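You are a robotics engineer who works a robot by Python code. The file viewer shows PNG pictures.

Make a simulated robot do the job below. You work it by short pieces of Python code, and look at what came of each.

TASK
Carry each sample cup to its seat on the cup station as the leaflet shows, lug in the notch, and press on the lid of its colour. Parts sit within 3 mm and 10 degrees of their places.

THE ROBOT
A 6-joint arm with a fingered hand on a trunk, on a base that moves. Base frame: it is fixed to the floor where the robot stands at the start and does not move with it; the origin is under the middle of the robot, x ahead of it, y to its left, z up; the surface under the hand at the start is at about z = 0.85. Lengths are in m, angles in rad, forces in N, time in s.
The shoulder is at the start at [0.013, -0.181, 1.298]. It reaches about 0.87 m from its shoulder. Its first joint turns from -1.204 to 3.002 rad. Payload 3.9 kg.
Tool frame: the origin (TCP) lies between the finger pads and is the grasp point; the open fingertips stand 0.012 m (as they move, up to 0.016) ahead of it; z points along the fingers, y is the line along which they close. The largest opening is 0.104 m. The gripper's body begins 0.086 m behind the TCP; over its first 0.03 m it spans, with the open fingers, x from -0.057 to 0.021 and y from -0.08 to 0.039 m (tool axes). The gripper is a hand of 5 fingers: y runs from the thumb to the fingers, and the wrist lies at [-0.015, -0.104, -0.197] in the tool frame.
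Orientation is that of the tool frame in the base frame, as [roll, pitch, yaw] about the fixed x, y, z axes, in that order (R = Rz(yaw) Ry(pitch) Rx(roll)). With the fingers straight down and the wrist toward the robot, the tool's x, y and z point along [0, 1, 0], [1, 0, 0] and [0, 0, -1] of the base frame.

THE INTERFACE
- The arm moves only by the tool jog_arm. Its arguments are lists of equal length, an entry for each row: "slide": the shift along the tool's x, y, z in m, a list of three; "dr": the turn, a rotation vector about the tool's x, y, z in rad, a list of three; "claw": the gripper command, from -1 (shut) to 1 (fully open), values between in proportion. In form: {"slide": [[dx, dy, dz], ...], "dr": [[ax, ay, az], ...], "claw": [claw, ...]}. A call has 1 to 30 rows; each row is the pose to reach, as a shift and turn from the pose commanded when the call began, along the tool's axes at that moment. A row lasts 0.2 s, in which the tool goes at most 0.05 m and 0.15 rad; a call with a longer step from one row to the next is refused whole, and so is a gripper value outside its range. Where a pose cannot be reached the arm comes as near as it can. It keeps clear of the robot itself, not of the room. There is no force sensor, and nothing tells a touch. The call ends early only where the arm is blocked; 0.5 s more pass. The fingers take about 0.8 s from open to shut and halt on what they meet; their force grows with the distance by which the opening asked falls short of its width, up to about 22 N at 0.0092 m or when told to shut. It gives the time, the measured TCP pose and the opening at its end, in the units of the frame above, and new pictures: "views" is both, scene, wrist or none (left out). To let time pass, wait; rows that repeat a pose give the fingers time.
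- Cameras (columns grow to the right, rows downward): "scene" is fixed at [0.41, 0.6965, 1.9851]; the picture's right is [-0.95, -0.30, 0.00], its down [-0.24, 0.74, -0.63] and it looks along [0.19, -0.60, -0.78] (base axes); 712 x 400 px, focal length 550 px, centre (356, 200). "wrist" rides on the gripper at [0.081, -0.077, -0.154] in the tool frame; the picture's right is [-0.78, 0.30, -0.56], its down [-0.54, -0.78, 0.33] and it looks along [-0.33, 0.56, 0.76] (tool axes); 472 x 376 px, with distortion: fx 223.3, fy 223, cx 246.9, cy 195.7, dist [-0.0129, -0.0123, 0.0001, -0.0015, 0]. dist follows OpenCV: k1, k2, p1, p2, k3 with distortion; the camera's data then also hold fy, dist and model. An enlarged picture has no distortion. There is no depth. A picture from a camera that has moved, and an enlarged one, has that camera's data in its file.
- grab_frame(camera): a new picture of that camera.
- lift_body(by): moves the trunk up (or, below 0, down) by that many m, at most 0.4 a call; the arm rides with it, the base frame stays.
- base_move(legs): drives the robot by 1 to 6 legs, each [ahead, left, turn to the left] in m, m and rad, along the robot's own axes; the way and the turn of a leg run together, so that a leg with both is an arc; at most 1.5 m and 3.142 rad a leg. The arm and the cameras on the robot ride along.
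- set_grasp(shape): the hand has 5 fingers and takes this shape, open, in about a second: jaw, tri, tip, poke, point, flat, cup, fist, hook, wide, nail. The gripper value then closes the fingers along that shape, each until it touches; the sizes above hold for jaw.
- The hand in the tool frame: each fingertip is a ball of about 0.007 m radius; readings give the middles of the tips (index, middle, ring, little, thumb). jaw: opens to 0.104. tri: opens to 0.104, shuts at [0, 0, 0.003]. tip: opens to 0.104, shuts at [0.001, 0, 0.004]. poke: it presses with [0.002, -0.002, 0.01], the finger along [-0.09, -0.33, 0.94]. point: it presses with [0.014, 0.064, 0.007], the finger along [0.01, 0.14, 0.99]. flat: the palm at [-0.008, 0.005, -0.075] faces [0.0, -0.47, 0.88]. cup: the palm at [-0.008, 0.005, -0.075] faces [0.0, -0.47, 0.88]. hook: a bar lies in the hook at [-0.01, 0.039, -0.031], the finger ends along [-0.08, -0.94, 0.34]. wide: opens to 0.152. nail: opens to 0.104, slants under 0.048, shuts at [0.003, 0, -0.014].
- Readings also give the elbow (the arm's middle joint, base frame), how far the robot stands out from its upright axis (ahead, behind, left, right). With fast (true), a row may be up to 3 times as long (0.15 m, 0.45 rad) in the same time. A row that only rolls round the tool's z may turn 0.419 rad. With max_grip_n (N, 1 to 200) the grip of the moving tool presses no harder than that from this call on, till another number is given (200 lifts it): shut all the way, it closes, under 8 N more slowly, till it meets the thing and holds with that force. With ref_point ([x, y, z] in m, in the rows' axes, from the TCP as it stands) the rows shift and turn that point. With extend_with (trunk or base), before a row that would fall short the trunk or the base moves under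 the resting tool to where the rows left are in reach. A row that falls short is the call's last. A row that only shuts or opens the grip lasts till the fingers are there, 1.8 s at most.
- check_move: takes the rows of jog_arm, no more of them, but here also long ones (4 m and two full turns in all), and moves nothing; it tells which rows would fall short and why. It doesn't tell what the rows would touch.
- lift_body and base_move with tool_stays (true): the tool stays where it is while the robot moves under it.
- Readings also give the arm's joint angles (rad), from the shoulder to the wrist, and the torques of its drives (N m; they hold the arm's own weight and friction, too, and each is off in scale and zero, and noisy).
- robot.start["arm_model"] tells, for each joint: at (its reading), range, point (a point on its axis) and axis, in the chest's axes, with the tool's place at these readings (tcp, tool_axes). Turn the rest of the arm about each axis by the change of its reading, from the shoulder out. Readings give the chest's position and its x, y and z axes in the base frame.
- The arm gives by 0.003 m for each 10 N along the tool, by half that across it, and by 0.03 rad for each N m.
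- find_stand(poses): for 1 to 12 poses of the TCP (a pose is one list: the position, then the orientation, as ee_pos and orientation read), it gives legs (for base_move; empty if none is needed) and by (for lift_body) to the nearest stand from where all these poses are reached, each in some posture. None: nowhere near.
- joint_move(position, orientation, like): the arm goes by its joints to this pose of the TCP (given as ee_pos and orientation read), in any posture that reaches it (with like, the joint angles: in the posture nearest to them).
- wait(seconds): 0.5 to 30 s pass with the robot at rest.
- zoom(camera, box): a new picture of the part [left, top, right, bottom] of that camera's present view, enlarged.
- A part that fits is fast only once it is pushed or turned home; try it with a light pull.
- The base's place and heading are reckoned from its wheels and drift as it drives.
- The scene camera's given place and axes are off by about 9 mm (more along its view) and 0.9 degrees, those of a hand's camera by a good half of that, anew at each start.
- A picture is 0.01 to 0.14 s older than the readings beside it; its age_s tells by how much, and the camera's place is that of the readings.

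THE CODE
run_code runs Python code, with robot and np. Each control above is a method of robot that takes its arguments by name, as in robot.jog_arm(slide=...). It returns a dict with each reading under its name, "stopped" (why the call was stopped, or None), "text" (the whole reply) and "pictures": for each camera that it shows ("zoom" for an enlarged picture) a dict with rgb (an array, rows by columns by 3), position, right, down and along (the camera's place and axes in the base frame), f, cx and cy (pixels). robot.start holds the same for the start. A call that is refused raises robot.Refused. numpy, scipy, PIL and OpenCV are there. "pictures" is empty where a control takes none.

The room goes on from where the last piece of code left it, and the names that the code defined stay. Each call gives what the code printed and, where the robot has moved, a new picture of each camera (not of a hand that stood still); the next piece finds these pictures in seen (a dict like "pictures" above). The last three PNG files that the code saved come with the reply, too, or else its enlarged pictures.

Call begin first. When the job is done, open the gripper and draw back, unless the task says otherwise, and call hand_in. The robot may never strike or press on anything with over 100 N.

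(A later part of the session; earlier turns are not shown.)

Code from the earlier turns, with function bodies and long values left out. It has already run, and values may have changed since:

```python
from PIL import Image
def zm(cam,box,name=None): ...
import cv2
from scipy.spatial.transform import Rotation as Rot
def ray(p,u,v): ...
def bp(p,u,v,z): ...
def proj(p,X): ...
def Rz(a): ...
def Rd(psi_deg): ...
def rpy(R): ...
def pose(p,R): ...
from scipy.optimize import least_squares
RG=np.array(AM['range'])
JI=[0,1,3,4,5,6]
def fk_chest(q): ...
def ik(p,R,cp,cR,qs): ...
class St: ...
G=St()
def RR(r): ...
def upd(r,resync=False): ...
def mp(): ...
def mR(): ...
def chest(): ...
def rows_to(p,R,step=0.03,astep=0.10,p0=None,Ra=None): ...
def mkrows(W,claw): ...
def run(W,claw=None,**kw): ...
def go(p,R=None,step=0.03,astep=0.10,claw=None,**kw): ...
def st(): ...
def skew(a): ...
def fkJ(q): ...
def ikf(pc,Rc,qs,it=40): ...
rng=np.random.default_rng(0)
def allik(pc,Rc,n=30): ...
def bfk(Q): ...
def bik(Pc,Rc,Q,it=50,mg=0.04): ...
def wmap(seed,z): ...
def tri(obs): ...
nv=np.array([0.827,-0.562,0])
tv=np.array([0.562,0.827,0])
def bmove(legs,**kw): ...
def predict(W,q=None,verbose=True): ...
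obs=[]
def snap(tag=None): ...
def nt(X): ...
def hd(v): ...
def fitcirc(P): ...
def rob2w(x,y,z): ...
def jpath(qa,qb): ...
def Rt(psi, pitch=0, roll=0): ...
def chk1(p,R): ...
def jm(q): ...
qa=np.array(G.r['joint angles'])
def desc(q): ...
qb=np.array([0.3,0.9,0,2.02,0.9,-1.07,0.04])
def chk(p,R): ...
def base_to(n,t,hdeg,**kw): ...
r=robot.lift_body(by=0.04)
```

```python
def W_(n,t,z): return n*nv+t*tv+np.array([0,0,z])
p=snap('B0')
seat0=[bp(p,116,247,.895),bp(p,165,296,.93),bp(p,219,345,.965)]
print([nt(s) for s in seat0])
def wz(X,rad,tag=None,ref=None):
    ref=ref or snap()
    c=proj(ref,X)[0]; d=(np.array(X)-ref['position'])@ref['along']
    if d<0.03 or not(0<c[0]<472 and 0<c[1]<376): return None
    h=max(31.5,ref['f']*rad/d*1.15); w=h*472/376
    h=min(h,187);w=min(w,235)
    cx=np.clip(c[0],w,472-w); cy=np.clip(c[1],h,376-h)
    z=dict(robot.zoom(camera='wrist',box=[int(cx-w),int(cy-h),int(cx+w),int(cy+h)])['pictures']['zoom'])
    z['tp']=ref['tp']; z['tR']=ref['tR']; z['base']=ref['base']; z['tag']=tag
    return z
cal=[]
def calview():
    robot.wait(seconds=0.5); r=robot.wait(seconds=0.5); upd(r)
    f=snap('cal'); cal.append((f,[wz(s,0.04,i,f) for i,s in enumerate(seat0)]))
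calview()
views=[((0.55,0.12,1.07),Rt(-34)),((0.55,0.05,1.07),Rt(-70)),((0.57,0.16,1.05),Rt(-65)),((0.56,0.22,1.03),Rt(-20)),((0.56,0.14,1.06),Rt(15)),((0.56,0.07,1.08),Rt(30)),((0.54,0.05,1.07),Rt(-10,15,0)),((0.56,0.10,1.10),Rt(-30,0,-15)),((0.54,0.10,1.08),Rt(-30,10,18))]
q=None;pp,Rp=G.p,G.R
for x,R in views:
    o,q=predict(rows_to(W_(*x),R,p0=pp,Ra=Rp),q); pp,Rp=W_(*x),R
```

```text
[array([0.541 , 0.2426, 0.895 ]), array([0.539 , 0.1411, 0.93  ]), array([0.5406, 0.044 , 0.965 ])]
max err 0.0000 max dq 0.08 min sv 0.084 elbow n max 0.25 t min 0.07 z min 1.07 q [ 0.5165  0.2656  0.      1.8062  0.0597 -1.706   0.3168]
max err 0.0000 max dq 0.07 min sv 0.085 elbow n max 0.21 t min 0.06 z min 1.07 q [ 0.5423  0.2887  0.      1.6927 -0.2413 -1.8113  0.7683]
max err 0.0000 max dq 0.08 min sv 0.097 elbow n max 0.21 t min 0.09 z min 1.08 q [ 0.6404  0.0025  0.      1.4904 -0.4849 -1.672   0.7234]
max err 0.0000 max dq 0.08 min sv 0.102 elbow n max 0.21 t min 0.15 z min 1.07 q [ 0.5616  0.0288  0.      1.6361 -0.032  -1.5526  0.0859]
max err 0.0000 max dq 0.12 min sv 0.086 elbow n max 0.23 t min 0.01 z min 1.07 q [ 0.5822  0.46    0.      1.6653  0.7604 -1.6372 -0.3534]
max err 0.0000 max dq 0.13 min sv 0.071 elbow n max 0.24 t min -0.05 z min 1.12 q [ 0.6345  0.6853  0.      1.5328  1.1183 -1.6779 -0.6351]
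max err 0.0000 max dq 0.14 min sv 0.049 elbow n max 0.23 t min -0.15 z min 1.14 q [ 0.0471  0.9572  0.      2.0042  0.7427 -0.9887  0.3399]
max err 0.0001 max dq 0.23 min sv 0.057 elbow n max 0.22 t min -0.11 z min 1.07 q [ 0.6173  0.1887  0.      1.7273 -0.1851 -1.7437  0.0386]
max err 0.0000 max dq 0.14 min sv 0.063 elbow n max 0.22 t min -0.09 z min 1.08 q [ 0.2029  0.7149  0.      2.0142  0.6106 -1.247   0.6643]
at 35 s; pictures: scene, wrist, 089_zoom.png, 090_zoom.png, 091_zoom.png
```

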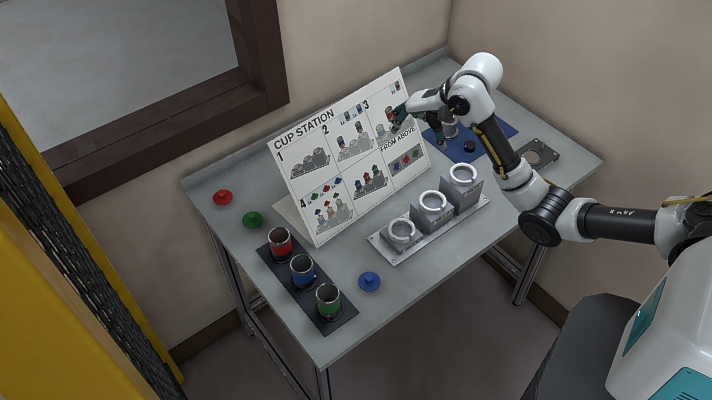

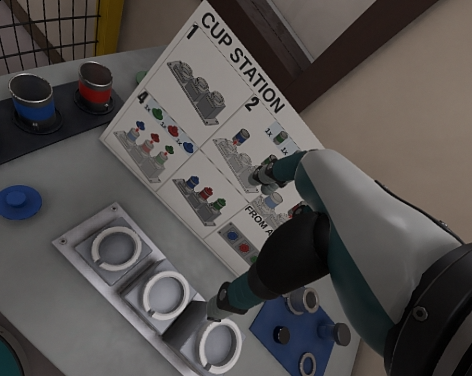

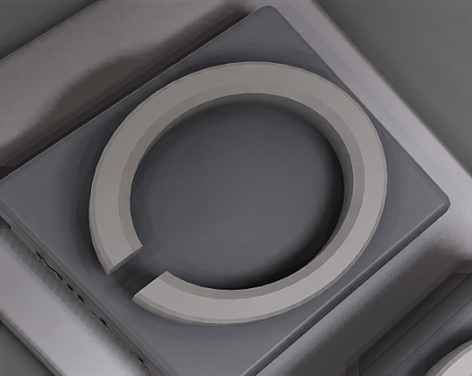

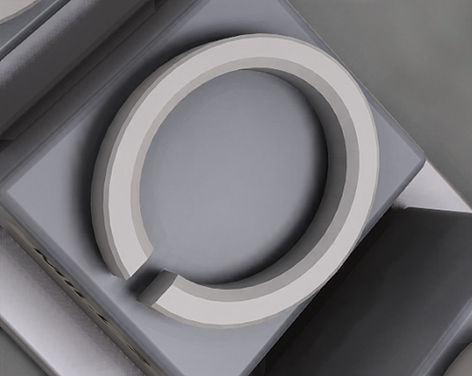

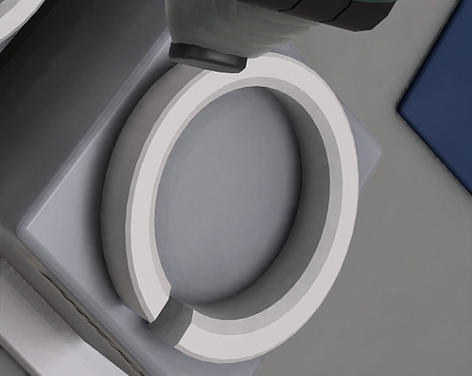

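```python
for x,R in views:
    if not go(W_(*x),R): break
    calview(); st()
def montage(ims,name,cols=4,sc=0.5):
    ims=[cv2.resize(i,None,fx=sc,fy=sc,interpolation=cv2.INTER_AREA) if sc!=1 else i for i in ims]
    h=max(i.shape[0] for i in ims); w=max(i.shape[1] for i in ims); rows=(len(ims)+cols-1)//cols
    M=np.zeros((rows*h,cols*w,3),np.uint8)
    for k,i in enumerate(ims): M[k//cols*h:k//cols*h+i.shape[0],k%cols*w:k%cols*w+i.shape[1]]=i
    Image.fromarray(M).save(name)
montage([f['rgb'] for f,z in cal],'a.png',4,0.7)
montage([zz['rgb'] if zz else np.zeros((376,472,3),np.uint8) for f,z in cal for zz in z],'b.png',6,0.45)
```

```text
t 37.0 p [ 0.523  -0.2114  1.0699] err mm [ 0.71 -1.54 -0.1 ] rot err deg [0.1466 0.2185 0.2645] w 0.1022 q [0.524, 0.253, 0.0, 1.806, 0.047, -1.714, 0.307] chest [0.0576, 0.2526, 1.3347] base [0.0855, 0.2496, -0.242]
t 39.9 p [ 0.4851 -0.2675  1.0697] err mm [ 2.15  0.25 -0.3 ] rot err deg [ 0.1642 -0.1841  0.0537] w 0.1022 q [0.548, 0.274, 0.0, 1.693, -0.257, -1.813, 0.763] chest [0.0575, 0.2525, 1.3347] base [0.0855, 0.2496, -0.242]
t 42.2 p [ 0.5648 -0.187   1.0494] err mm [ 3.49  1.02 -0.6 ] rot err deg [0.1381 0.1909 0.038 ] w 0.1022 q [0.646, -0.01, 0.0, 1.484, -0.499, -1.672, 0.723] chest [0.0583, 0.2523, 1.335] base [0.0855, 0.2497, -0.242]
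t 45.2 p [ 0.5871 -0.1335  1.0281] err mm [ 0.34 -0.72 -1.9 ] rot err deg [-0.0556 -0.3207  0.0726] w 0.1022 q [0.56, 0.021, 0.0, 1.639, -0.04, -1.546, 0.082] chest [0.0582, 0.2524, 1.335] base [0.0855, 0.2496, -0.242]
t 48.1 p [ 0.5431 -0.1988  1.0593] err mm [ 1.3   0.14 -0.7 ] rot err deg [-0.1897  0.0436  0.023 ] w 0.1022 q [0.586, 0.442, 0.0, 1.674, 0.735, -1.648, -0.353] chest [0.0575, 0.2506, 1.3347] base [0.0855, 0.2496, -0.242]
t 50.2 p [ 0.5048 -0.2591  1.0799] err mm [ 2.34 -2.27 -0.1 ] rot err deg [-0.0741 -0.2148  0.2641] w 0.1022 q [0.635, 0.675, 0.0, 1.546, 1.108, -1.682, -0.628] chest [0.0572, 0.25, 1.3347] base [0.0855, 0.2496, -0.242]
t 54.0 p [ 0.4765 -0.262   1.0688] err mm [ 1.82  0.13 -1.2 ] rot err deg [ 0.1517 -0.1307  0.2712] w 0.1022 q [0.07, 0.927, 0.0, 2.005, 0.733, -1.018, 0.321] chest [0.0559, 0.2517, 1.3347] base [0.0855, 0.2496, -0.242]
t 57.2 p [ 0.5209 -0.2326  1.1011] err mm [ 1.58 -0.58  1.1 ] rot err deg [-0.1257  0.0344  0.2267] w 0.1022 q [0.623, 0.175, 0.0, 1.73, -0.202, -1.749, 0.028] chest [0.0587, 0.2532, 1.3348] base [0.0855, 0.2496, -0.242]
t 60.4 p [ 0.5043 -0.2212  1.0805] err mm [ 1.52 -0.42  0.5 ] rot err deg [-0.1206  0.0442 -0.0368] w 0.1022 q [0.216, 0.689, 0.0, 2.021, 0.588, -1.272, 0.653] chest [0.0555, 0.2509, 1.3357] base [0.0855, 0.2496, -0.242]
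at 60 s; pictures: scene, wrist, a.png, b.png
```

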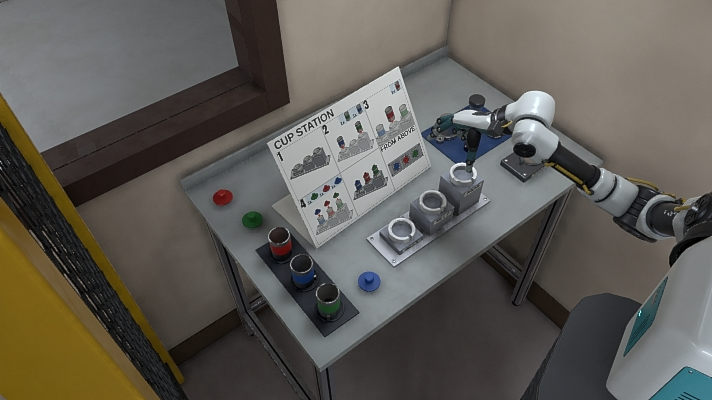

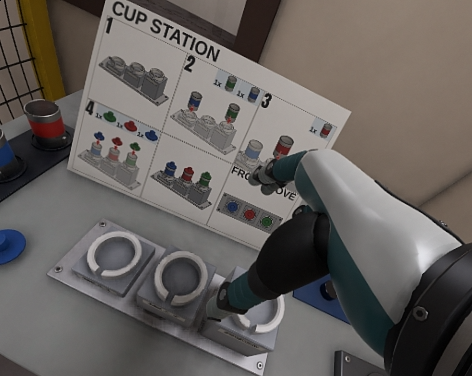

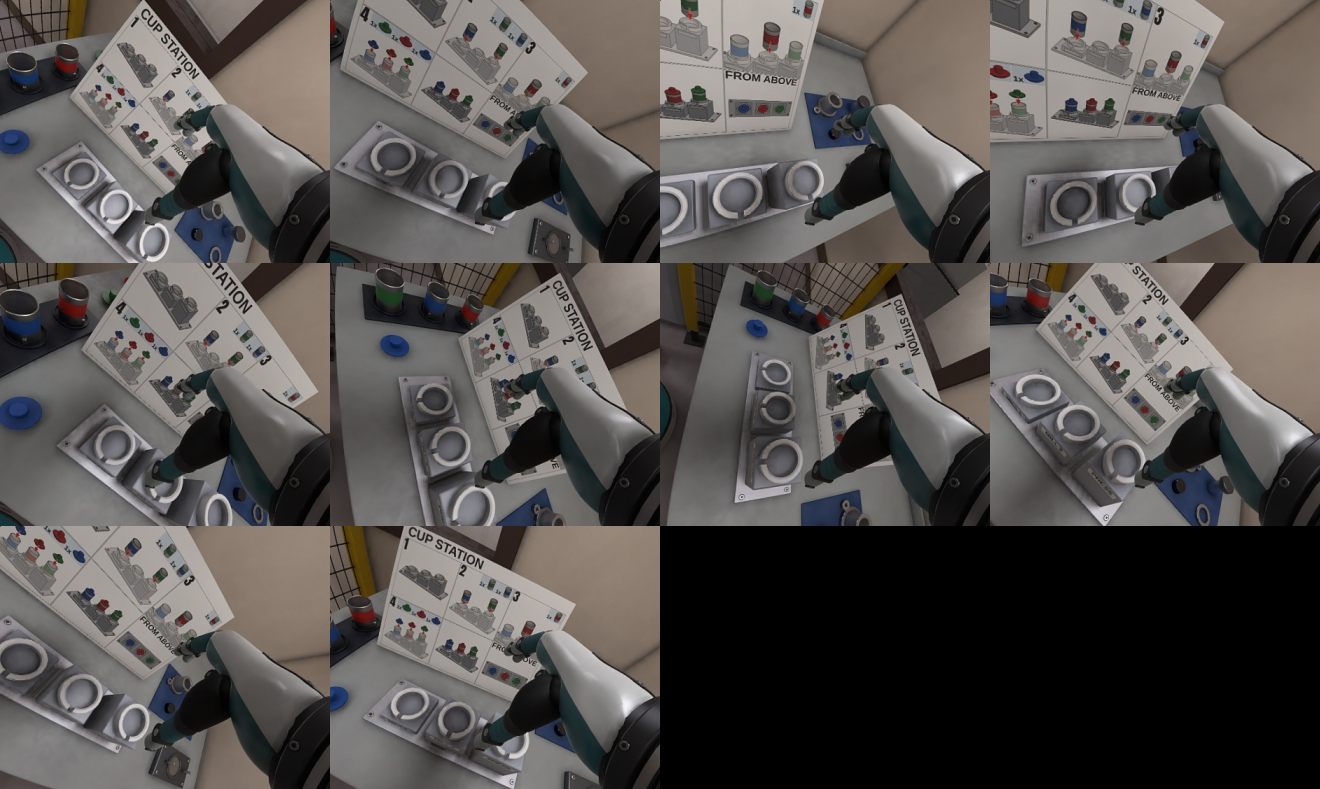

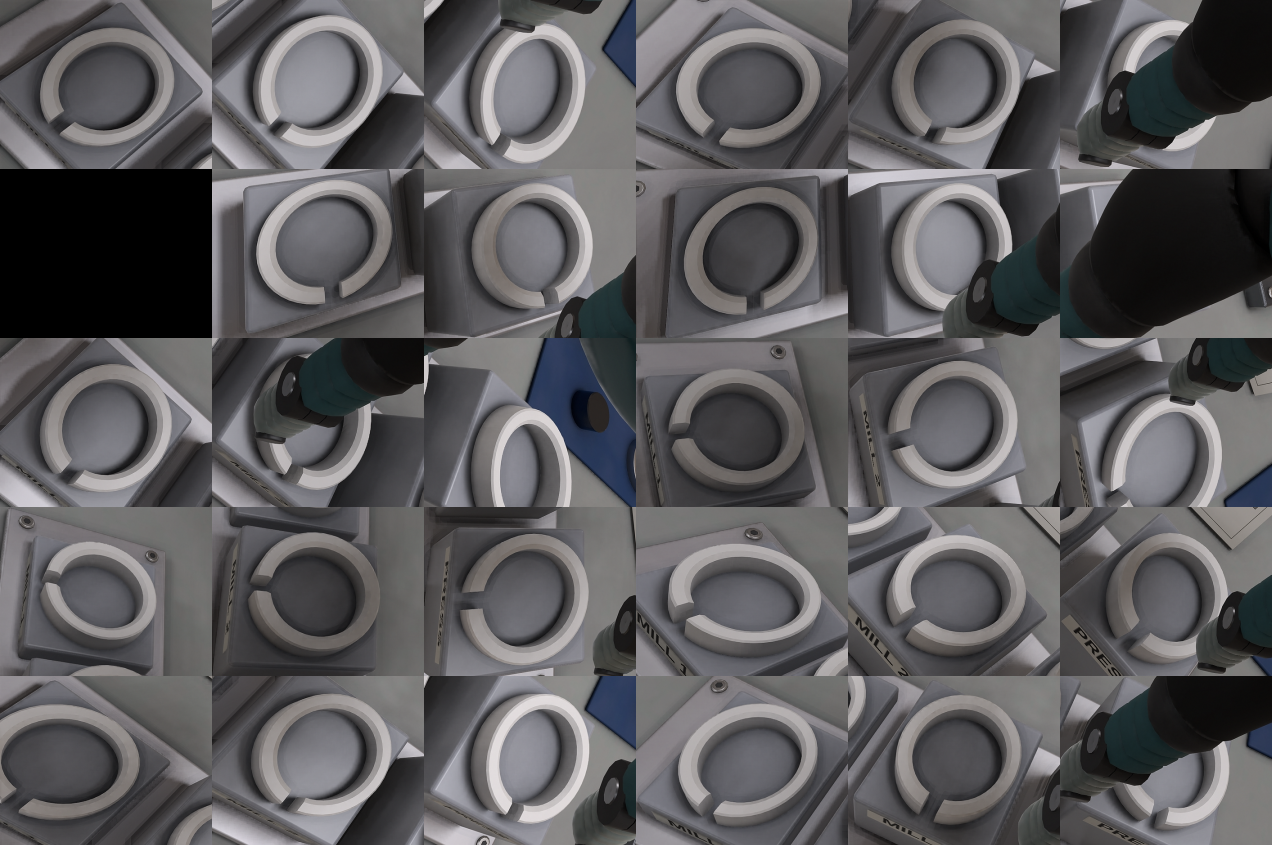

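```python
from scipy.ndimage import map_coordinates, gaussian_filter1d, gaussian_filter
def camR(p): return np.array([p['right'],p['down'],p['along']]).T
for f,z in cal[:4]: print(f['tR'].T@(f['position']-f['tp']), Rot.from_matrix(f['tR'].T@camR(f)).as_rotvec(), [None if k is None else np.abs(k['position']-f['position']).max() for k in z])
HE=np.zeros(6)
def cor(p,he=None):
    he=HE if he is None else he
    q=dict(p); R=camR(p); U,_,Vt=np.linalg.svd(R); R=U@Vt
    q['position']=np.array(p['position'])+R@he[:3]; R=R@Rot.from_rotvec(he[3:]).as_matrix()
    q['right'],q['down'],q['along']=R.T; return q
def samp(p,X,img=None):
    g=p['rgb'].astype(float).mean(2) if img is None else img
    uv=proj(p,X.reshape(-1,3)); v=map_coordinates(g,[uv[:,1]-PO,uv[:,0]-PO],order=1,cval=np.nan)
    return v.reshape(X.shape[:-1])
PO=0.5
def polar(p,c,rs,ths,img=None):
    X=np.array(c)+np.stack([np.cos(ths)[:,None]*rs,np.sin(ths)[:,None]*rs,0*ths[:,None]*rs],-1)
    return samp(p,X,img),X
def edge_pts(p,c,r,w,sign=-1,img=None,ths=None,thr=2.0,sig=0.00015):
    ths=np.radians(np.arange(0,360,3.)) if ths is None else ths
    rs=np.arange(r-w,r+w,0.00005)
    I,X=polar(p,c,rs,ths,img); out=[]
    for i in range(len(ths)):
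        if np.isnan(I[i]).any(): continue
        g=gaussian_filter1d(I[i],sig/0.00005,order=1,mode='nearest'); g=np.abs(g) if sign==0 else sign*g
        k=np.argmax(g)
        if 1<k<len(rs)-2 and g[k]*8>thr: out.append(X[i,k])
    return np.array(out)
def ransac_circ(P,r,tol=0.0004,dr=0.002,it=300):
    P=np.array(P); best=None
    for k in range(it):
        s=P[rng.choice(len(P),3,replace=False)]
        try: c,rr,_=fitcirc(s)
        except Exception: continue
        if not abs(rr-r)<dr: continue
        m=np.abs(np.linalg.norm(P[:,:2]-c,axis=1)-rr)<tol
        if best is None or m.sum()>best.sum(): best=m
    if best is None: return None
    c,rr,sd=fitcirc(P[best]); return c,rr,sd,best
def draw(p,pts,col=(255,0,0),im=None):
    im=p['rgb'].copy() if im is None else im
    for u,v in proj(p,pts): cv2.circle(im,(int(round((u-PO)*8)),int(round((v-PO)*8))),8,col,-1,cv2.LINE_AA,3)
    return im
E=[];ims=[]
for vi,(f,zs) in enumerate(cal):
    for i,z in enumerate(zs):
        if z is None or (vi,i) in [(1,2),(3,2),(4,1),(4,2),(9,2)]: continue
        P=edge_pts(z,seat0[i],0.035,0.007); o=ransac_circ(P,0.035)
        c=np.r_[o[0],seat0[i][2]]; P=edge_pts(z,c,o[1],0.001); o=ransac_circ(P,0.035,0.00025)
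        E.append((vi,i,z,proj(z,P[o[3]]))); ims.append(draw(z,P[o[3]])); print(vi,i,nt(np.r_[o[0],0])[:2],round(o[1],4),o[3].sum())
montage(ims[:12],'a.png',4,0.7)
```

```text
[ 0.0813 -0.0779 -0.155 ] [-0.671   0.6765  2.5042] [np.float64(0.0), np.float64(0.0), np.float64(0.0)]
[ 0.0822 -0.0776 -0.1527] [-0.6767  0.6736  2.5057] [np.float64(0.0), np.float64(0.0), np.float64(0.0)]
[ 0.0813 -0.0766 -0.1521] [-0.6736  0.6731  2.5044] [None, np.float64(0.0), np.float64(0.0)]
[ 0.0796 -0.0781 -0.1525] [-0.6716  0.6717  2.5067] [np.float64(0.0), np.float64(0.0), np.float64(0.0)]
0 0 [0.5423 0.2425] 0.034 105
0 1 [0.5434 0.1417] 0.0334 78
0 2 [0.5435 0.0424] 0.0338 105
1 0 [0.543  0.2393] 0.034 111
1 1 [0.5442 0.1392] 0.0334 79
2 1 [0.5453 0.137 ] 0.0338 114
2 2 [0.546  0.0376] 0.0338 93
3 0 [0.5428 0.2372] 0.0338 94
3 1 [0.5434 0.1376] 0.0339 84
4 0 [0.5417 0.2403] 0.034 89
5 0 [0.5402 0.2418] 0.0342 104
5 1 [0.5415 0.1413] 0.0335 88
5 2 [0.5417 0.0408] 0.0338 69
6 0 [0.5389 0.2437] 0.0343 112
6 1 [0.5396 0.1424] 0.0341 109
6 2 [0.5402 0.0416] 0.034 104
7 0 [0.544  0.2428] 0.0344 103
7 1 [0.5445 0.1414] 0.0343 108
7 2 [0.545  0.0406] 0.0341 83
8 0 [0.5445 0.2399] 0.0342 85
8 1 [0.546  0.1392] 0.0335 79
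8 2 [0.5461 0.0395] 0.0338 115
9 0 [0.5447 0.2415] 0.0341 101
9 1 [0.5456 0.1412] 0.0336 83
at 60 s; pictures: a.png
```

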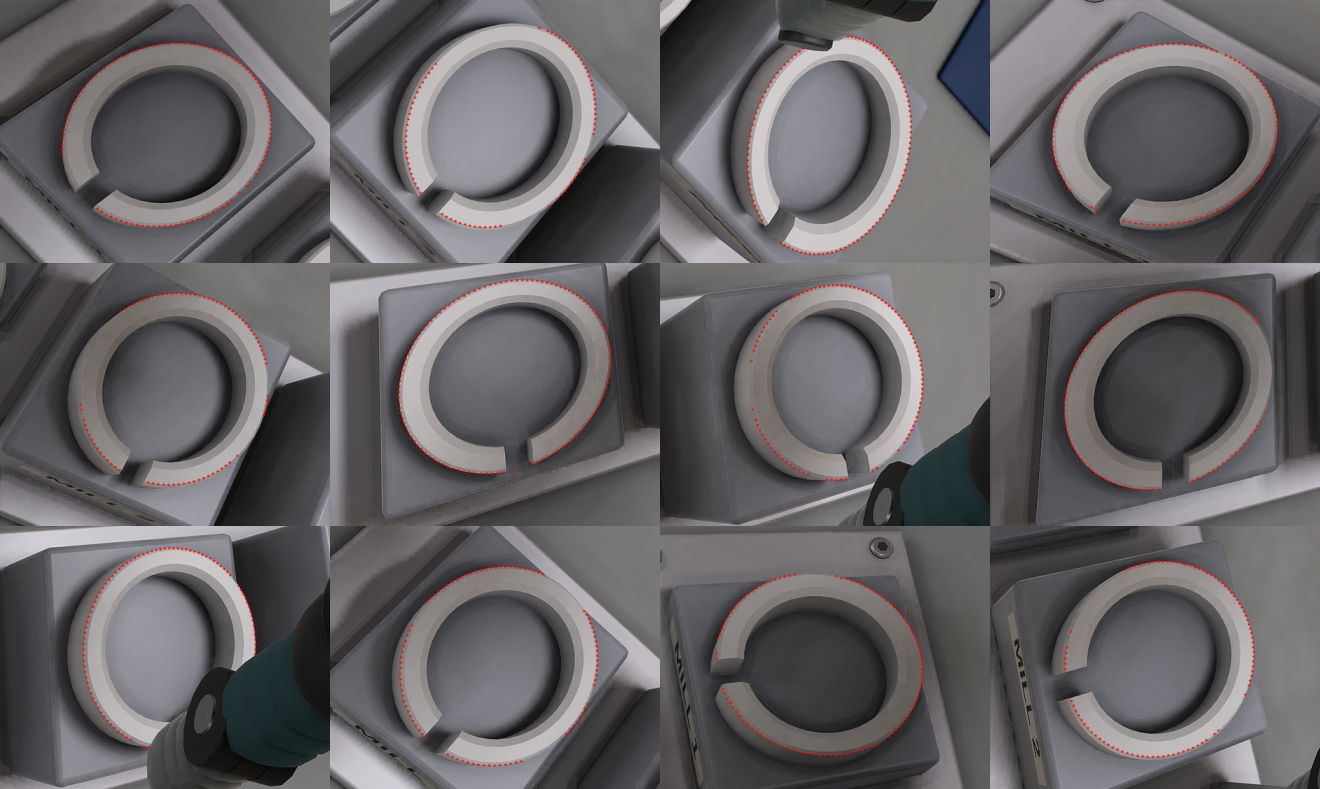

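```python
def bpN(p,UV,z):
    UV=np.atleast_2d(UV)
    if p.get('dist') is not None:
        K=np.array([[p['f'],0,p['cx']],[0,p.get('fy',p['f']),p['cy']],[0,0,1.]])
        xy=cv2.undistortPoints(UV[:,None].astype(float),K,np.array(p['dist'],float))[:,0]
    else: xy=(UV-[p['cx'],p['cy']])/p['f']
    d=np.c_[xy,np.ones(len(xy))]@camR(p).T; o=np.array(p['position'])
    return o+d*((z-o[2])/d[:,2])[:,None]
Tm=np.mean([f['tR'].T@(f['position']-f['tp']) for f in obs],0)
Rm=Rot.from_matrix([f['tR'].T@camR(f) for f in obs]).mean().as_matrix(); print(Tm,Rm.T)
def from_ee(z):
    q=dict(z); q['position']=z['tp']+z['tR']@Tm; q['right'],q['down'],q['along']=(z['tR']@Rm).T; return q
def solve(conv):
    def res(x,split=False):
        o=[]
        for vi,i,z,uv in E:
            c=x[6+3*i:9+3*i]; P=bpN(cor(conv(z),x[:6]),uv,c[2]); o.append((np.linalg.norm(P[:,:2]-c[:2],axis=1)-x[15])*1000)
        return o if split else np.concatenate(o)
    s=least_squares(res,np.r_[np.zeros(6),np.ravel(seat0),0.034],loss='soft_l1',f_scale=0.3,x_scale=0.001)
    print('rms',np.std(s.fun),'he',s.x[:6],'r',s.x[15]); print([nt(s.x[6+3*i:9+3*i]) for i in range(3)])
    for vi,i,z,uv in E:
        c=s.x[6+3*i:9+3*i]; P=bpN(cor(conv(z),s.x[:6]),uv,c[2]); cc,rr,sd=fitcirc(P); print((vi,i),np.round((cc-c[:2])*1000,1),round(rr*1000,2),end='; ')
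    print(); return s.x
x1=solve(lambda z:z); x2=solve(from_ee)
```

```text
[ 0.0812 -0.077  -0.1533] [[-0.776   0.2961 -0.5569]
 [-0.535  -0.7766  0.3327]
 [-0.334   0.5561  0.7611]]
rms 0.5164868604685205 he [ 0.0022 -0.0011 -0.0026 -0.0106 -0.0027 -0.0139] r 0.03383299901927191
[array([0.5384, 0.2367, 0.8979]), array([0.5404, 0.137 , 0.9329]), array([0.5419, 0.0372, 0.9686])]
(0, 0) [0.1 0.6] 33.98; (0, 1) [-0.2 -0.2] 33.46; (0, 2) [-0.3  0.1] 34.01; (1, 0) [-0.5  0.1] 33.87; (1, 1) [-0.2 -0.3] 33.4; (2, 1) [0.  0.1] 33.85; (2, 2) [0.6 0.3] 33.75; (3, 0) [-0.5  0.5] 33.93; (3, 1) [-0.9  0.5] 33.9; (4, 0) [0.4 0. ] 33.97; (5, 0) [ 0.  -0.3] 33.94; (5, 1) [ 0.5 -0.5] 33.51; (5, 2) [-0.2 -0.8] 34.12; (6, 0) [-0.3  0.3] 33.85; (6, 1) [-0.6  0.7] 33.94; (6, 2) [-0.7  0.7] 33.96; (7, 0) [-0.  -0.5] 33.82; (7, 1) [-0.2 -0.2] 33.91; (7, 2) [-0.2 -0. ] 33.91; (8, 0) [ 1.2 -0.1] 34.01; (8, 1) [ 1.  -0.9] 33.46; (8, 2) [ 0.6 -0.5] 33.99; (9, 0) [ 0.2 -0.5] 33.8; (9, 1) [ 0.7 -0.3] 33.37; 
rms 0.6420423562432662 he [ 0.0026 -0.0017 -0.0022 -0.0109 -0.0011 -0.0139] r 0.03385954914685837
[array([0.5396, 0.2362, 0.8974]), array([0.5415, 0.1364, 0.9331]), array([0.5423, 0.0368, 0.9688])]
(0, 0) [-0.1 -0.2] 33.87; (0, 1) [-0.2 -0.3] 33.33; (0, 2) [-0.1  0.2] 33.92; (1, 0) [-0.5 -0.4] 33.98; (1, 1) [-0.2 -0.8] 33.43; (2, 1) [-0.8  0.5] 33.99; (2, 2) [-0.3 -0. ] 33.91; (3, 0) [ 0.2 -0.5] 34.1; (3, 1) [-0.1 -0.6] 34.08; (4, 0) [-0.2  0.2] 34.0; (5, 0) [-0.2  0.4] 33.94; (5, 1) [0.2 0.5] 33.43; (5, 2) [-0.1  0.1] 34.01; (6, 0) [ 0.3 -0.7] 33.87; (6, 1) [ 0.1 -0.4] 33.91; (6, 2) [ 0.6 -0.8] 33.94; (7, 0) [-0.5  1.6] 33.86; (7, 1) [-0.8  1.9] 33.89; (7, 2) [-0.5  1.6] 33.9; (8, 0) [0.2 0.2] 33.97; (8, 1) [ 0.4 -0.4] 33.41; (8, 2) [ 0.5 -0.3] 33.98; (9, 0) [0.5 0.2] 33.94; (9, 1) [0.9 0.1]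 33.44;
at 60 s; pictures: none, as the robot has not moved
```

```python
def avg(z):
    e=from_ee(z); q=dict(z); q['position']=(e['position']+z['position'])/2
    q['right'],q['down'],q['along']=Rot.from_matrix([camR(e),camR(z)]).mean().as_matrix().T; return q
x3=solve(avg); HE=x3[:6].copy(); seatB=x3[6:15].reshape(3,3).copy(); RO=x3[15]
def C(z): return cor(avg(z))
def topview(p,c,half=0.045,px=400,hdg=-34.2,grid=None):
    s=np.linspace(-half,half,px); a=np.radians(hdg); up=np.array([np.cos(a),np.sin(a),0]); rt=np.array([np.sin(a),-np.cos(a),0])
    X=np.array(c)+s[None,:,None]*rt-s[:,None,None]*up
    uv=(proj(p,X.reshape(-1,3))-PO).reshape(px,px,2).astype(np.float32)
    im=cv2.remap(p['rgb'],uv[...,0],uv[...,1],cv2.INTER_CUBIC)
    for r in (grid or []): cv2.circle(im,(int((px-1)*4),int((px-1)*4)),int(r/half*px/2*8),(255,0,0),1,cv2.LINE_AA,3)
    cv2.line(im,(px//2,0),(px//2,px),(0,255,0),1); cv2.line(im,(0,px//2),(px,px//2),(0,255,0),1)
    return im
ims=[]
for vi,i,z,uv in E:
    if (vi,i) in [(0,0),(0,1),(0,2),(7,0),(7,1),(6,2)]:
        P=bpN(C(z),uv,seatB[i][2]); cc,rr,sd=fitcirc(P); ims.append(topview(C(z),np.r_[cc,seatB[i][2]],grid=[0.026]))
montage(ims,'a.png',3,1)
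print(hd(seatB[0]-seatB[2])-90, np.diff(seatB,axis=0))
```

```text
rms 0.42576877455059475 he [ 0.0022 -0.0013 -0.0021 -0.0108 -0.0014 -0.0137] r 0.033849590475092804
[array([0.5391, 0.2364, 0.8975]), array([0.5408, 0.1367, 0.9331]), array([0.5422, 0.037 , 0.9685])]
(0, 0) [0.  0.2] 33.91; (0, 1) [-0.  -0.3] 33.36; (0, 2) [-0.2  0.2] 33.95; (1, 0) [-0.6 -0.2] 33.9; (1, 1) [-0.1 -0.6] 33.37; (2, 1) [-0.2  0.1] 33.87; (2, 2) [0.1 0.1] 33.81; (3, 0) [-0.2 -0. ] 33.99; (3, 1) [-0.3 -0.1] 33.94; (4, 0) [0.1 0.1] 33.96; (5, 0) [-0.1  0. ] 33.92; (5, 1) [ 0.4 -0.1] 33.42; (5, 2) [-0.1 -0.3] 34.04; (6, 0) [ 0.  -0.2] 33.85; (6, 1) [-0.1 -0. ] 33.88; (6, 2) [-0. -0.] 33.93; (7, 0) [-0.2  0.4] 33.82; (7, 1) [-0.4  0.7] 33.85; (7, 2) [-0.3  0.8] 33.89; (8, 0) [ 0.6 -0.1] 33.97; (8, 1) [ 0.8 -0.8] 33.39; (8, 2) [ 0.5 -0.5] 33.97; (9, 0) [ 0.4 -0.2] 33.85; (9, 1) [ 0.9 -0.2] 33.36; 
-33.32575513938855 [[-0.0547 -0.0834  0.0356]
 [-0.0549 -0.0832  0.0354]]
at 60 s; pictures: a.png
```

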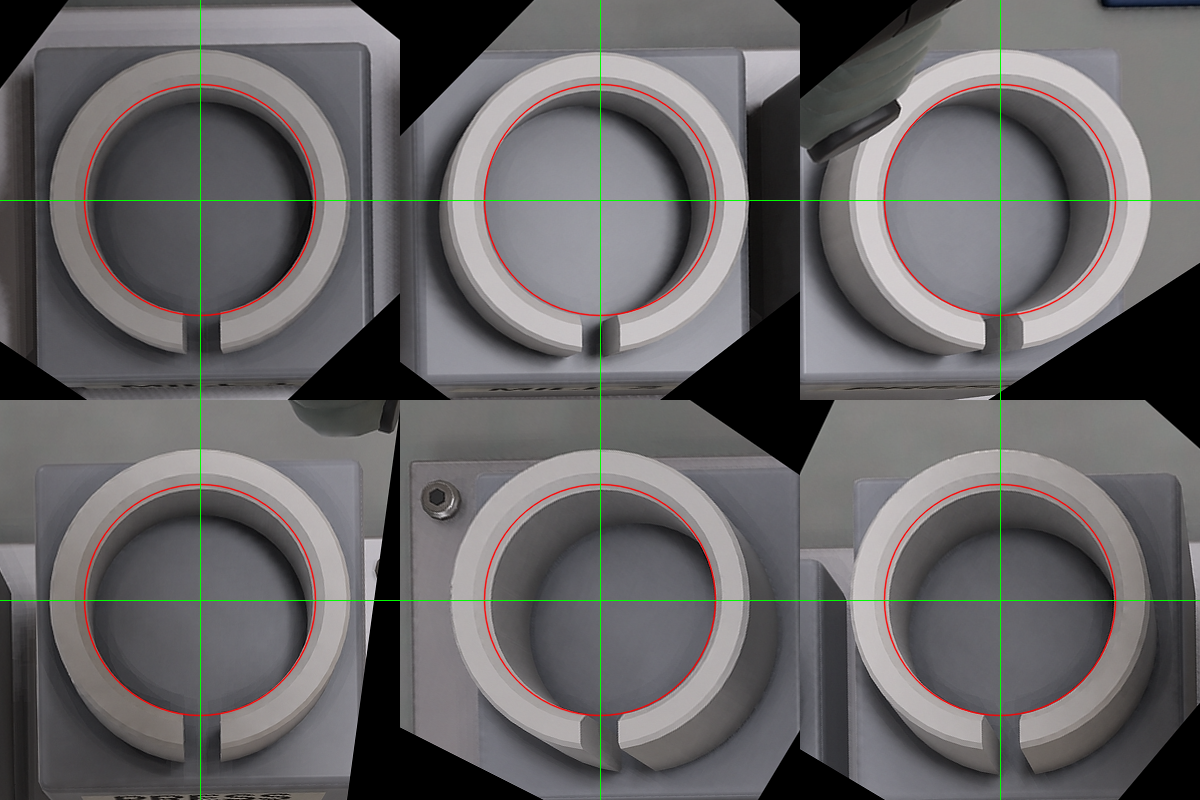

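```python
def circ(c,r,n=60): 
    t=np.linspace(0,2*np.pi,n,endpoint=False); return np.array(c)+np.c_[r*np.cos(t),r*np.sin(t),0*t]
ims=[]
for vi,i,z,uv in E:
    if (vi,i) in [(0,2),(7,0),(8,2)]:
        p=C(z); P=bpN(p,uv,seatB[i][2]); cc,rr,sd=fitcirc(P); c=np.r_[cc,seatB[i][2]]
        im=draw(p,circ(c-[0,0,.0028],.0257)); im=draw(p,circ(c-[0,0,.012],.0257),(0,255,0),im); im=draw(p,circ(c-[0,0,.015],.0257),(0,100,255),im); im=draw(p,circ(c,.0285),(255,255,0),im); ims.append(im)
montage(ims,'a.png',3,1)
F=[C(f) for f,z in cal]
for nme,o in dict(TL=[(F[0],206,0)],).items(): pass
TL=tri([(F[9],109,-4),(F[6],341,49),(F[5],314,22)]); TR=tri([(F[9],351,111),(F[1],368,102),(F[3],333,31)]); BL=tri([(F[9],67,170),(F[0],99,138),(F[5],184,108)])
print(nt(TL),nt(TR),nt(BL))
print('table z',nt(tri([(F[9],58,269),(F[0],62,240),(F[3],62,259)])))
```

```text
[0.8027 0.4522 1.0975] [0.8315 0.0217 1.1149] [0.6454 0.427  0.8507]
table z [0.5238 0.2973 0.8614]
at 60 s; pictures: a.png
```

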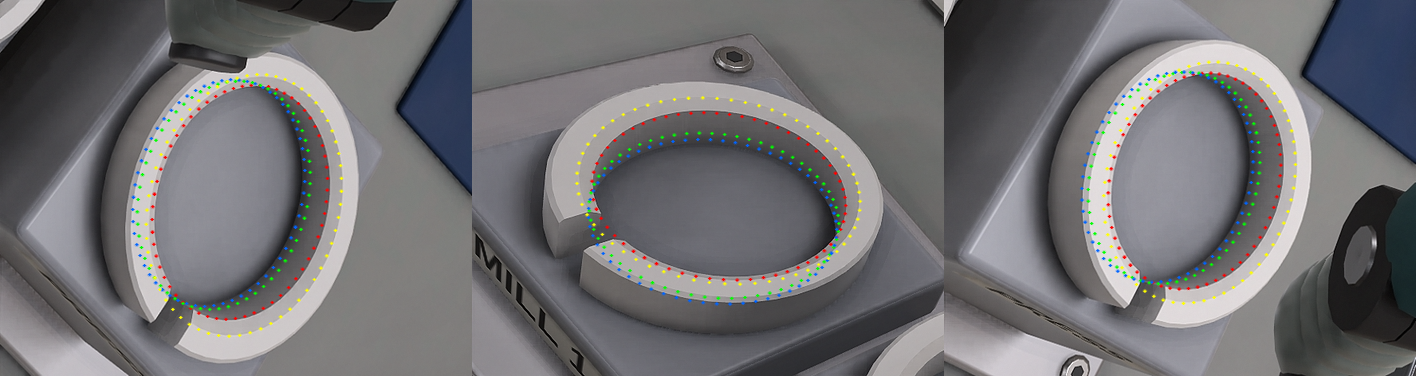

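```python
OB=dict(cups={'g':(0.478,0.49,0.93),'b':(0.578,0.49,0.93),'r':(0.678,0.49,0.93)},seats=[(0.539,0.236,0.90),(0.541,0.137,0.935),(0.542,0.037,0.97)])
def body(q,cp,cR):
    p,R,J,pts=fkJ(np.array(q,float)); pts=pts@cR.T+cp; p=cR@p+cp; R=cR@R; o=[]
    def seg(a,b,r,nm,k=6):
        for s in np.linspace(0,1,k): o.append((a+(b-a)*s,r,nm))
    T=lambda x: p+R@np.array(x)
    seg(pts[1],pts[2],0.06,'upper'); o.append((pts[2],0.075,'elbow')); seg(pts[2],pts[4],0.05,'fore',8); seg(pts[4],pts[5],0.055,'wrist',3)
    seg(T([-.015,-.104,-.197]),T([-.017,-.02,-.105]),0.045,'hand',4); o.append((T([-.03,0.02,-.07]),0.035,'knuck')); o.append((T([.081,-.077,-.154]),0.035,'cam'))
    return o
def clear(q,cp,cR):
    best={}
    for X,r,nm in body(q,cp,cR):
        n,t,z=nt(X); d={}
        a=np.array([0.645,0.85]); b=np.array([0.825,1.125]); s=np.clip(np.dot([n,z]-a,b-a)/np.dot(b-a,b-a),0,1); d2=np.linalg.norm([n,z]-a-s*(b-a))
        if n>0.825:
            a=np.array([0.825,0.85]); s=np.clip(np.dot([n,z]-a,b-a)/np.dot(b-a,b-a),0,1); d2=min(d2,np.linalg.norm([n,z]-a-s*(b-a)))
        elif (z-0.85)<(n-0.645)*0.275/0.18 and z>0.85: d2=0
        d['leaflet']=np.hypot(d2,max(0,t-0.43,0.0-t))
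        d['table']=np.linalg.norm([max(0,0.38-n),max(0,t-0.6),max(0,z-0.85)])
        d['wall']=t+0.42; d['fence']=0.86-t
        for k,c in list(OB['cups'].items())+list(enumerate(OB['seats'])):
            d['o'+str(k)]=np.hypot(max(0,np.hypot(n-c[0],t-c[1])-0.035),max(0,z-c[2]))
        for k,v in d.items():
            if v-r<best.get(k,(9,))[0]: best[k]=(round(float(v-r),3),nm)
    return best
def plan(targets,show=True,cpR=None,q=None,start=None):
    cp,cR=chest() if cpR is None else cpR; q=np.array(G.r['joint angles'] if q is None else q); pp,Rp=(G.p,G.R) if start is None else start; best={}; err=0; mg=9; sv=9
    for p,R in targets:
        for a,b in rows_to(p,R,p0=pp,Ra=Rp):
            q,e=ikf(cR.T@(a-cp),cR.T@b,q,60); err=max(err,e); mg=min(mg,np.min(np.minimum(q-RG[:,0],RG[:,1]-q)[JI])); sv=min(sv,np.linalg.svd(fkJ(q)[2],compute_uv=False)[-1])
            for k,v in clear(q,cp,cR).items():
                if v[0]<best.get(k,(9,))[0]: best[k]=v
        pp,Rp=np.array(p),R
    if show: print('ikerr %.4f jointmargin %.2f sv %.3f'%(err,mg,sv),'q',np.round(q,2),sorted([(v[0],k,v[1]) for k,v in best.items()])[:3])
    return err<0.001 and min(v[0] for v in best.values())>0.005
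def settle():
    upd(robot.wait(seconds=0.5))
go(W_(0.55,0.16,1.10),Rd(-10))
base_to(-0.03,0.26,10)
print(nt(mp()))
plan([(W_(0.578,0.49,1.02),Rd(32)),(W_(0.578,0.49,0.905),Rd(32))])
```

```text
t 64.2 p [0.7131 0.0309 1.1   ] err mm [0. 0. 0.] rot err deg [0. 0. 0.] w 0.1022 q [0.607, 0.272, 0.0, 1.819, 0.321, -1.765, 0.016] chest [0.0943, 0.2222, 1.3359] base [0.1175, 0.2336, 0.177]
[0.5724 0.4263 1.1   ]
ikerr 0.0000 jointmargin 0.31 sv 0.088 q [ 0.54  0.16  0.    1.28  0.41 -1.23 -0.44] [(0.01, 'ob', 'knuck'), (0.019, 'or', 'knuck'), (0.065, 'og', 'hand')]
at 64 s; pictures: scene, wrist
```

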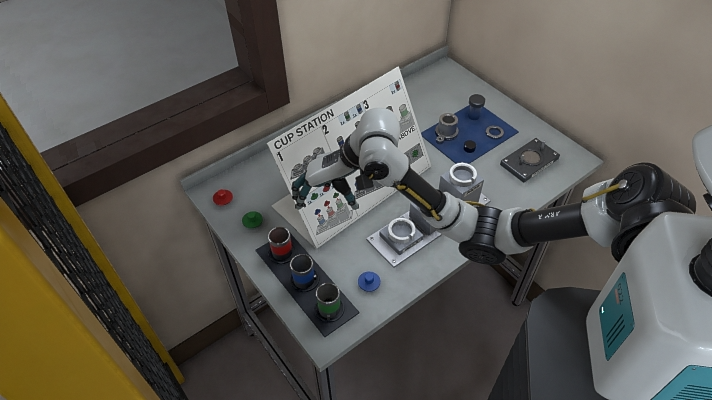

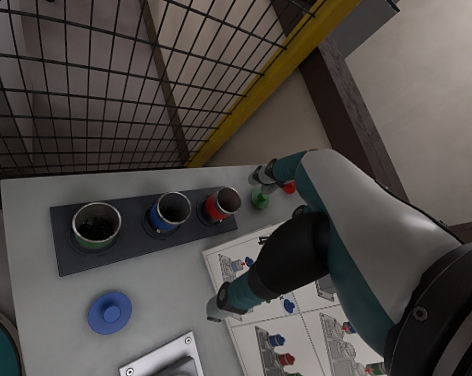

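```python
cup0={'g':W_(0.478,0.49,0.93),'b':W_(0.578,0.49,0.93),'r':W_(0.678,0.49,0.93)}
cv_=[]
def cupview(keys='gbr',lid=True):
    settle(); f=snap('cup'); d={k:wz(cup0[k]-[0,0,0.035],0.058,k,f) for k in keys}
    if lid: d['l']=wz(W_(0.478,0.378,0.865),0.035,'l',f)
    cv_.append((f,d))
cupview()
V=[(W_(0.60,0.50,1.02),Rd(-10)),(W_(0.60,0.49,1.01),Rd(32)),(W_(0.62,0.50,1.02),Rd(60))]
if plan(V):
    for T in V: go(*T); cupview()
montage([d[k]['rgb'] if d[k] else np.zeros((376,472,3),np.uint8) for f,d in cv_ for k in 'gbrl'],'a.png',4,0.7)
```

```text
ikerr 0.0000 jointmargin 0.31 sv 0.060 q [ 0.93  0.26  0.    0.99  0.71 -1.56 -0.93] [(0.113, 'leaflet', 'knuck'), (0.115, 'or', 'knuck'), (0.117, 'ob', 'knuck')]
at 71 s; pictures: scene, wrist, a.png
```

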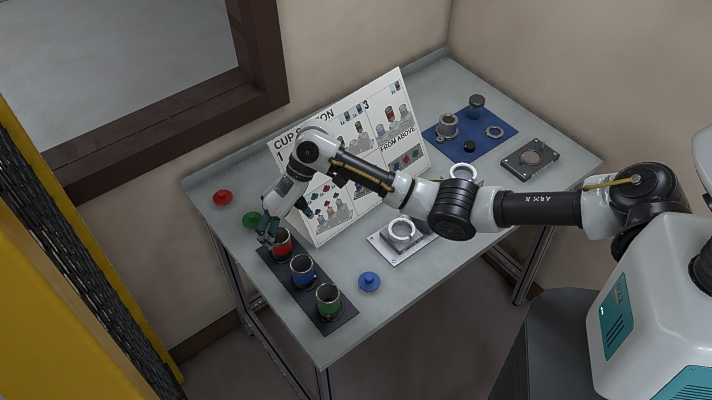

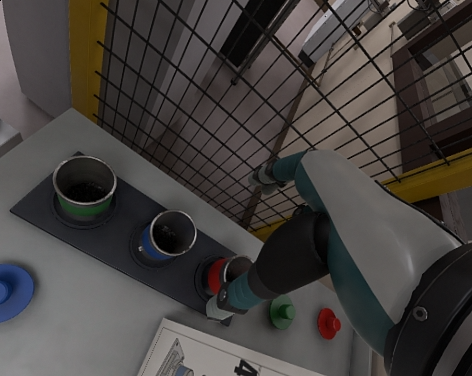

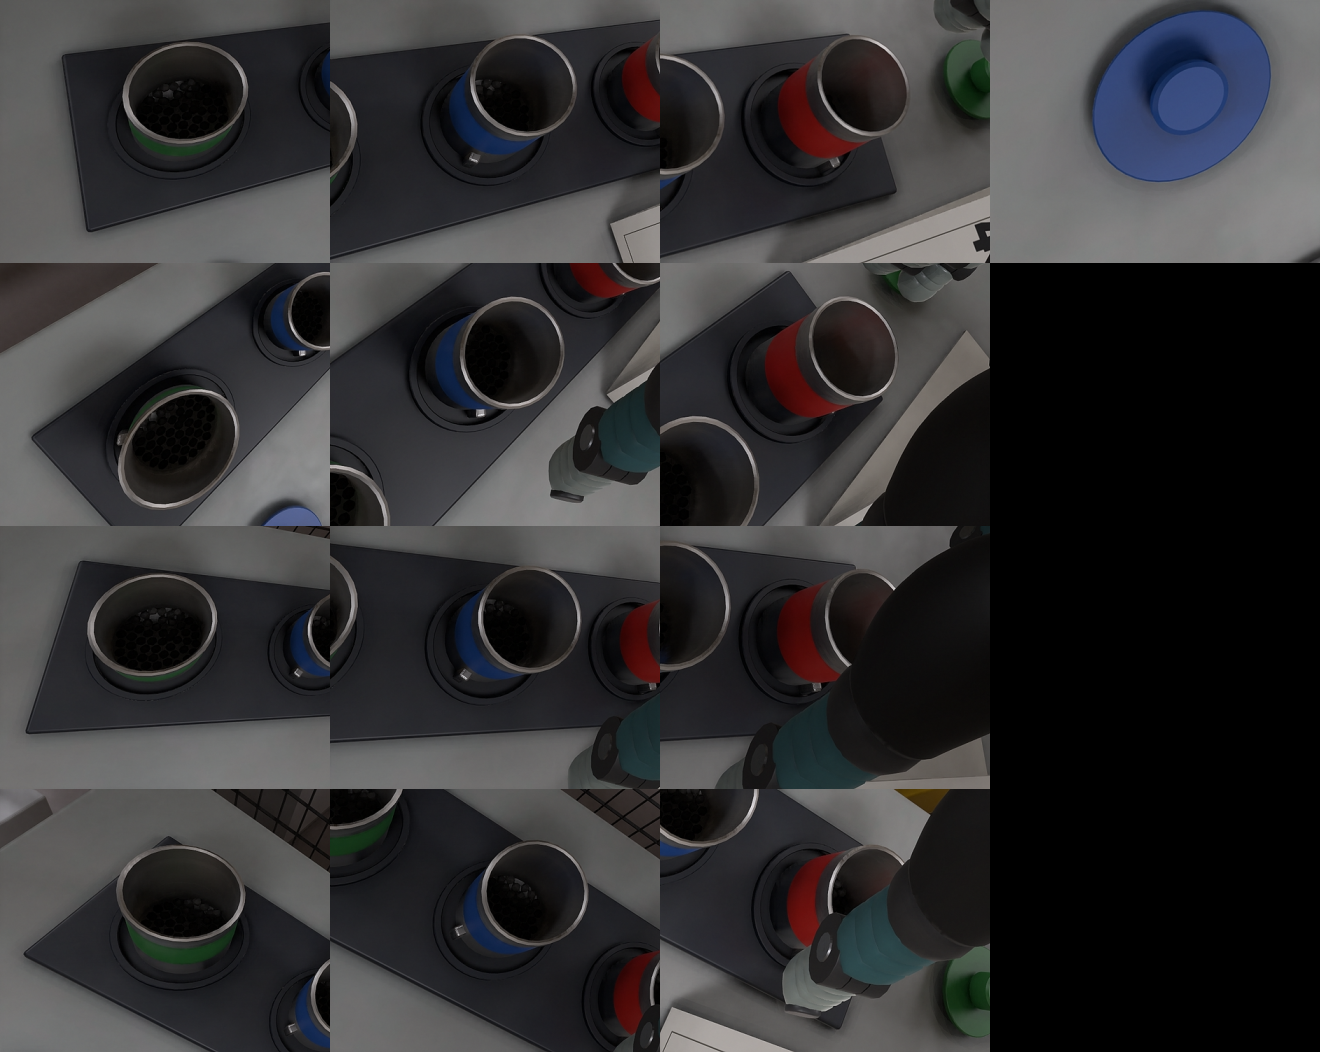

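```python
def rim_uv(p,c,r=0.025,w=0.007,img=None):
    P=edge_pts(p,c,r,w,-1,img); o=ransac_circ(P,r,0.0004,0.003)
    if o is None: return None
    cc=np.r_[o[0],c[2]]; P=edge_pts(p,cc,o[1],0.0009,-1,img); o=ransac_circ(P,o[1],0.00025)
    return proj(p,P[o[3]])
def fit3(items,c0,r0,fixr=False,fixz=False):
    def res(x):
        return np.concatenate([(np.linalg.norm(bpN(p,uv,c0[2] if fixz else x[2])[:,:2]-x[:2],axis=1)-(r0 if fixr else x[3]))*1000 for p,uv in items])
    s=least_squares(res,np.r_[c0,r0],loss='soft_l1',f_scale=0.3,x_scale=0.001); return s.x[:3],s.x[3],np.std(s.fun)
ims=[];cupA={}
for k in 'gbr':
    it=[]
    for j,(f,d) in enumerate(cv_):
        if k=='r' and j>1: continue
        p=C(d[k]); uv=rim_uv(p,cup0[k]); it.append((p,uv)); ims.append(draw(p,bpN(p,uv,.93)))
    c,r,sd=fit3(it,cup0[k],0.025); cupA[k]=c; print(k,nt(c),r,sd,[np.round((fitcirc(bpN(p,uv,c[2]))[0]-c[:2])*1000,1) for p,uv in it],[round(fitcirc(bpN(p,uv,c[2]))[1],4) for p,uv in it])
montage(ims,'a.png',4,0.7)
def big(p,box,sc=3,gam=0.6):
    im=p['rgb'][box[1]:box[3],box[0]:box[2]]; im=(255*(im/255.)**gam).astype(np.uint8); return cv2.resize(im,None,fx=sc,fy=sc,interpolation=cv2.INTER_CUBIC)
f=snap(); lz=wz(cupA['b']+[-.026,-.009,-.065],0.02,'lug',f); Image.fromarray(big(lz,[0,0,472,376],2)).save('b.png')
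```

```text
g [0.4846 0.4963 0.9274] 0.02563167462727744 0.6878245640982207 [array([-0.2,  0. ]), array([-0.3, -0.1]), array([1.3, 0.9]), array([-0.3, -0.1])] [np.float64(0.0255), np.float64(0.0257), np.float64(0.026), np.float64(0.0256)]
b [0.5852 0.5012 0.9276] 0.026097833051367574 0.43006758348790897 [array([-0.4, -0.2]), array([ 0.5, -0.3]), array([0.5, 0.5]), array([-0.7, -0.2])] [np.float64(0.026), np.float64(0.0261), np.float64(0.026), np.float64(0.026)]
r [0.6869 0.5003 0.9259] 0.02604425245621605 0.4054416573226082 [array([-0.5,  0.3]), array([ 0.4, -0.1])] [np.float64(0.0259), np.float64(0.026)]
at 71 s; pictures: a.png, b.png
```

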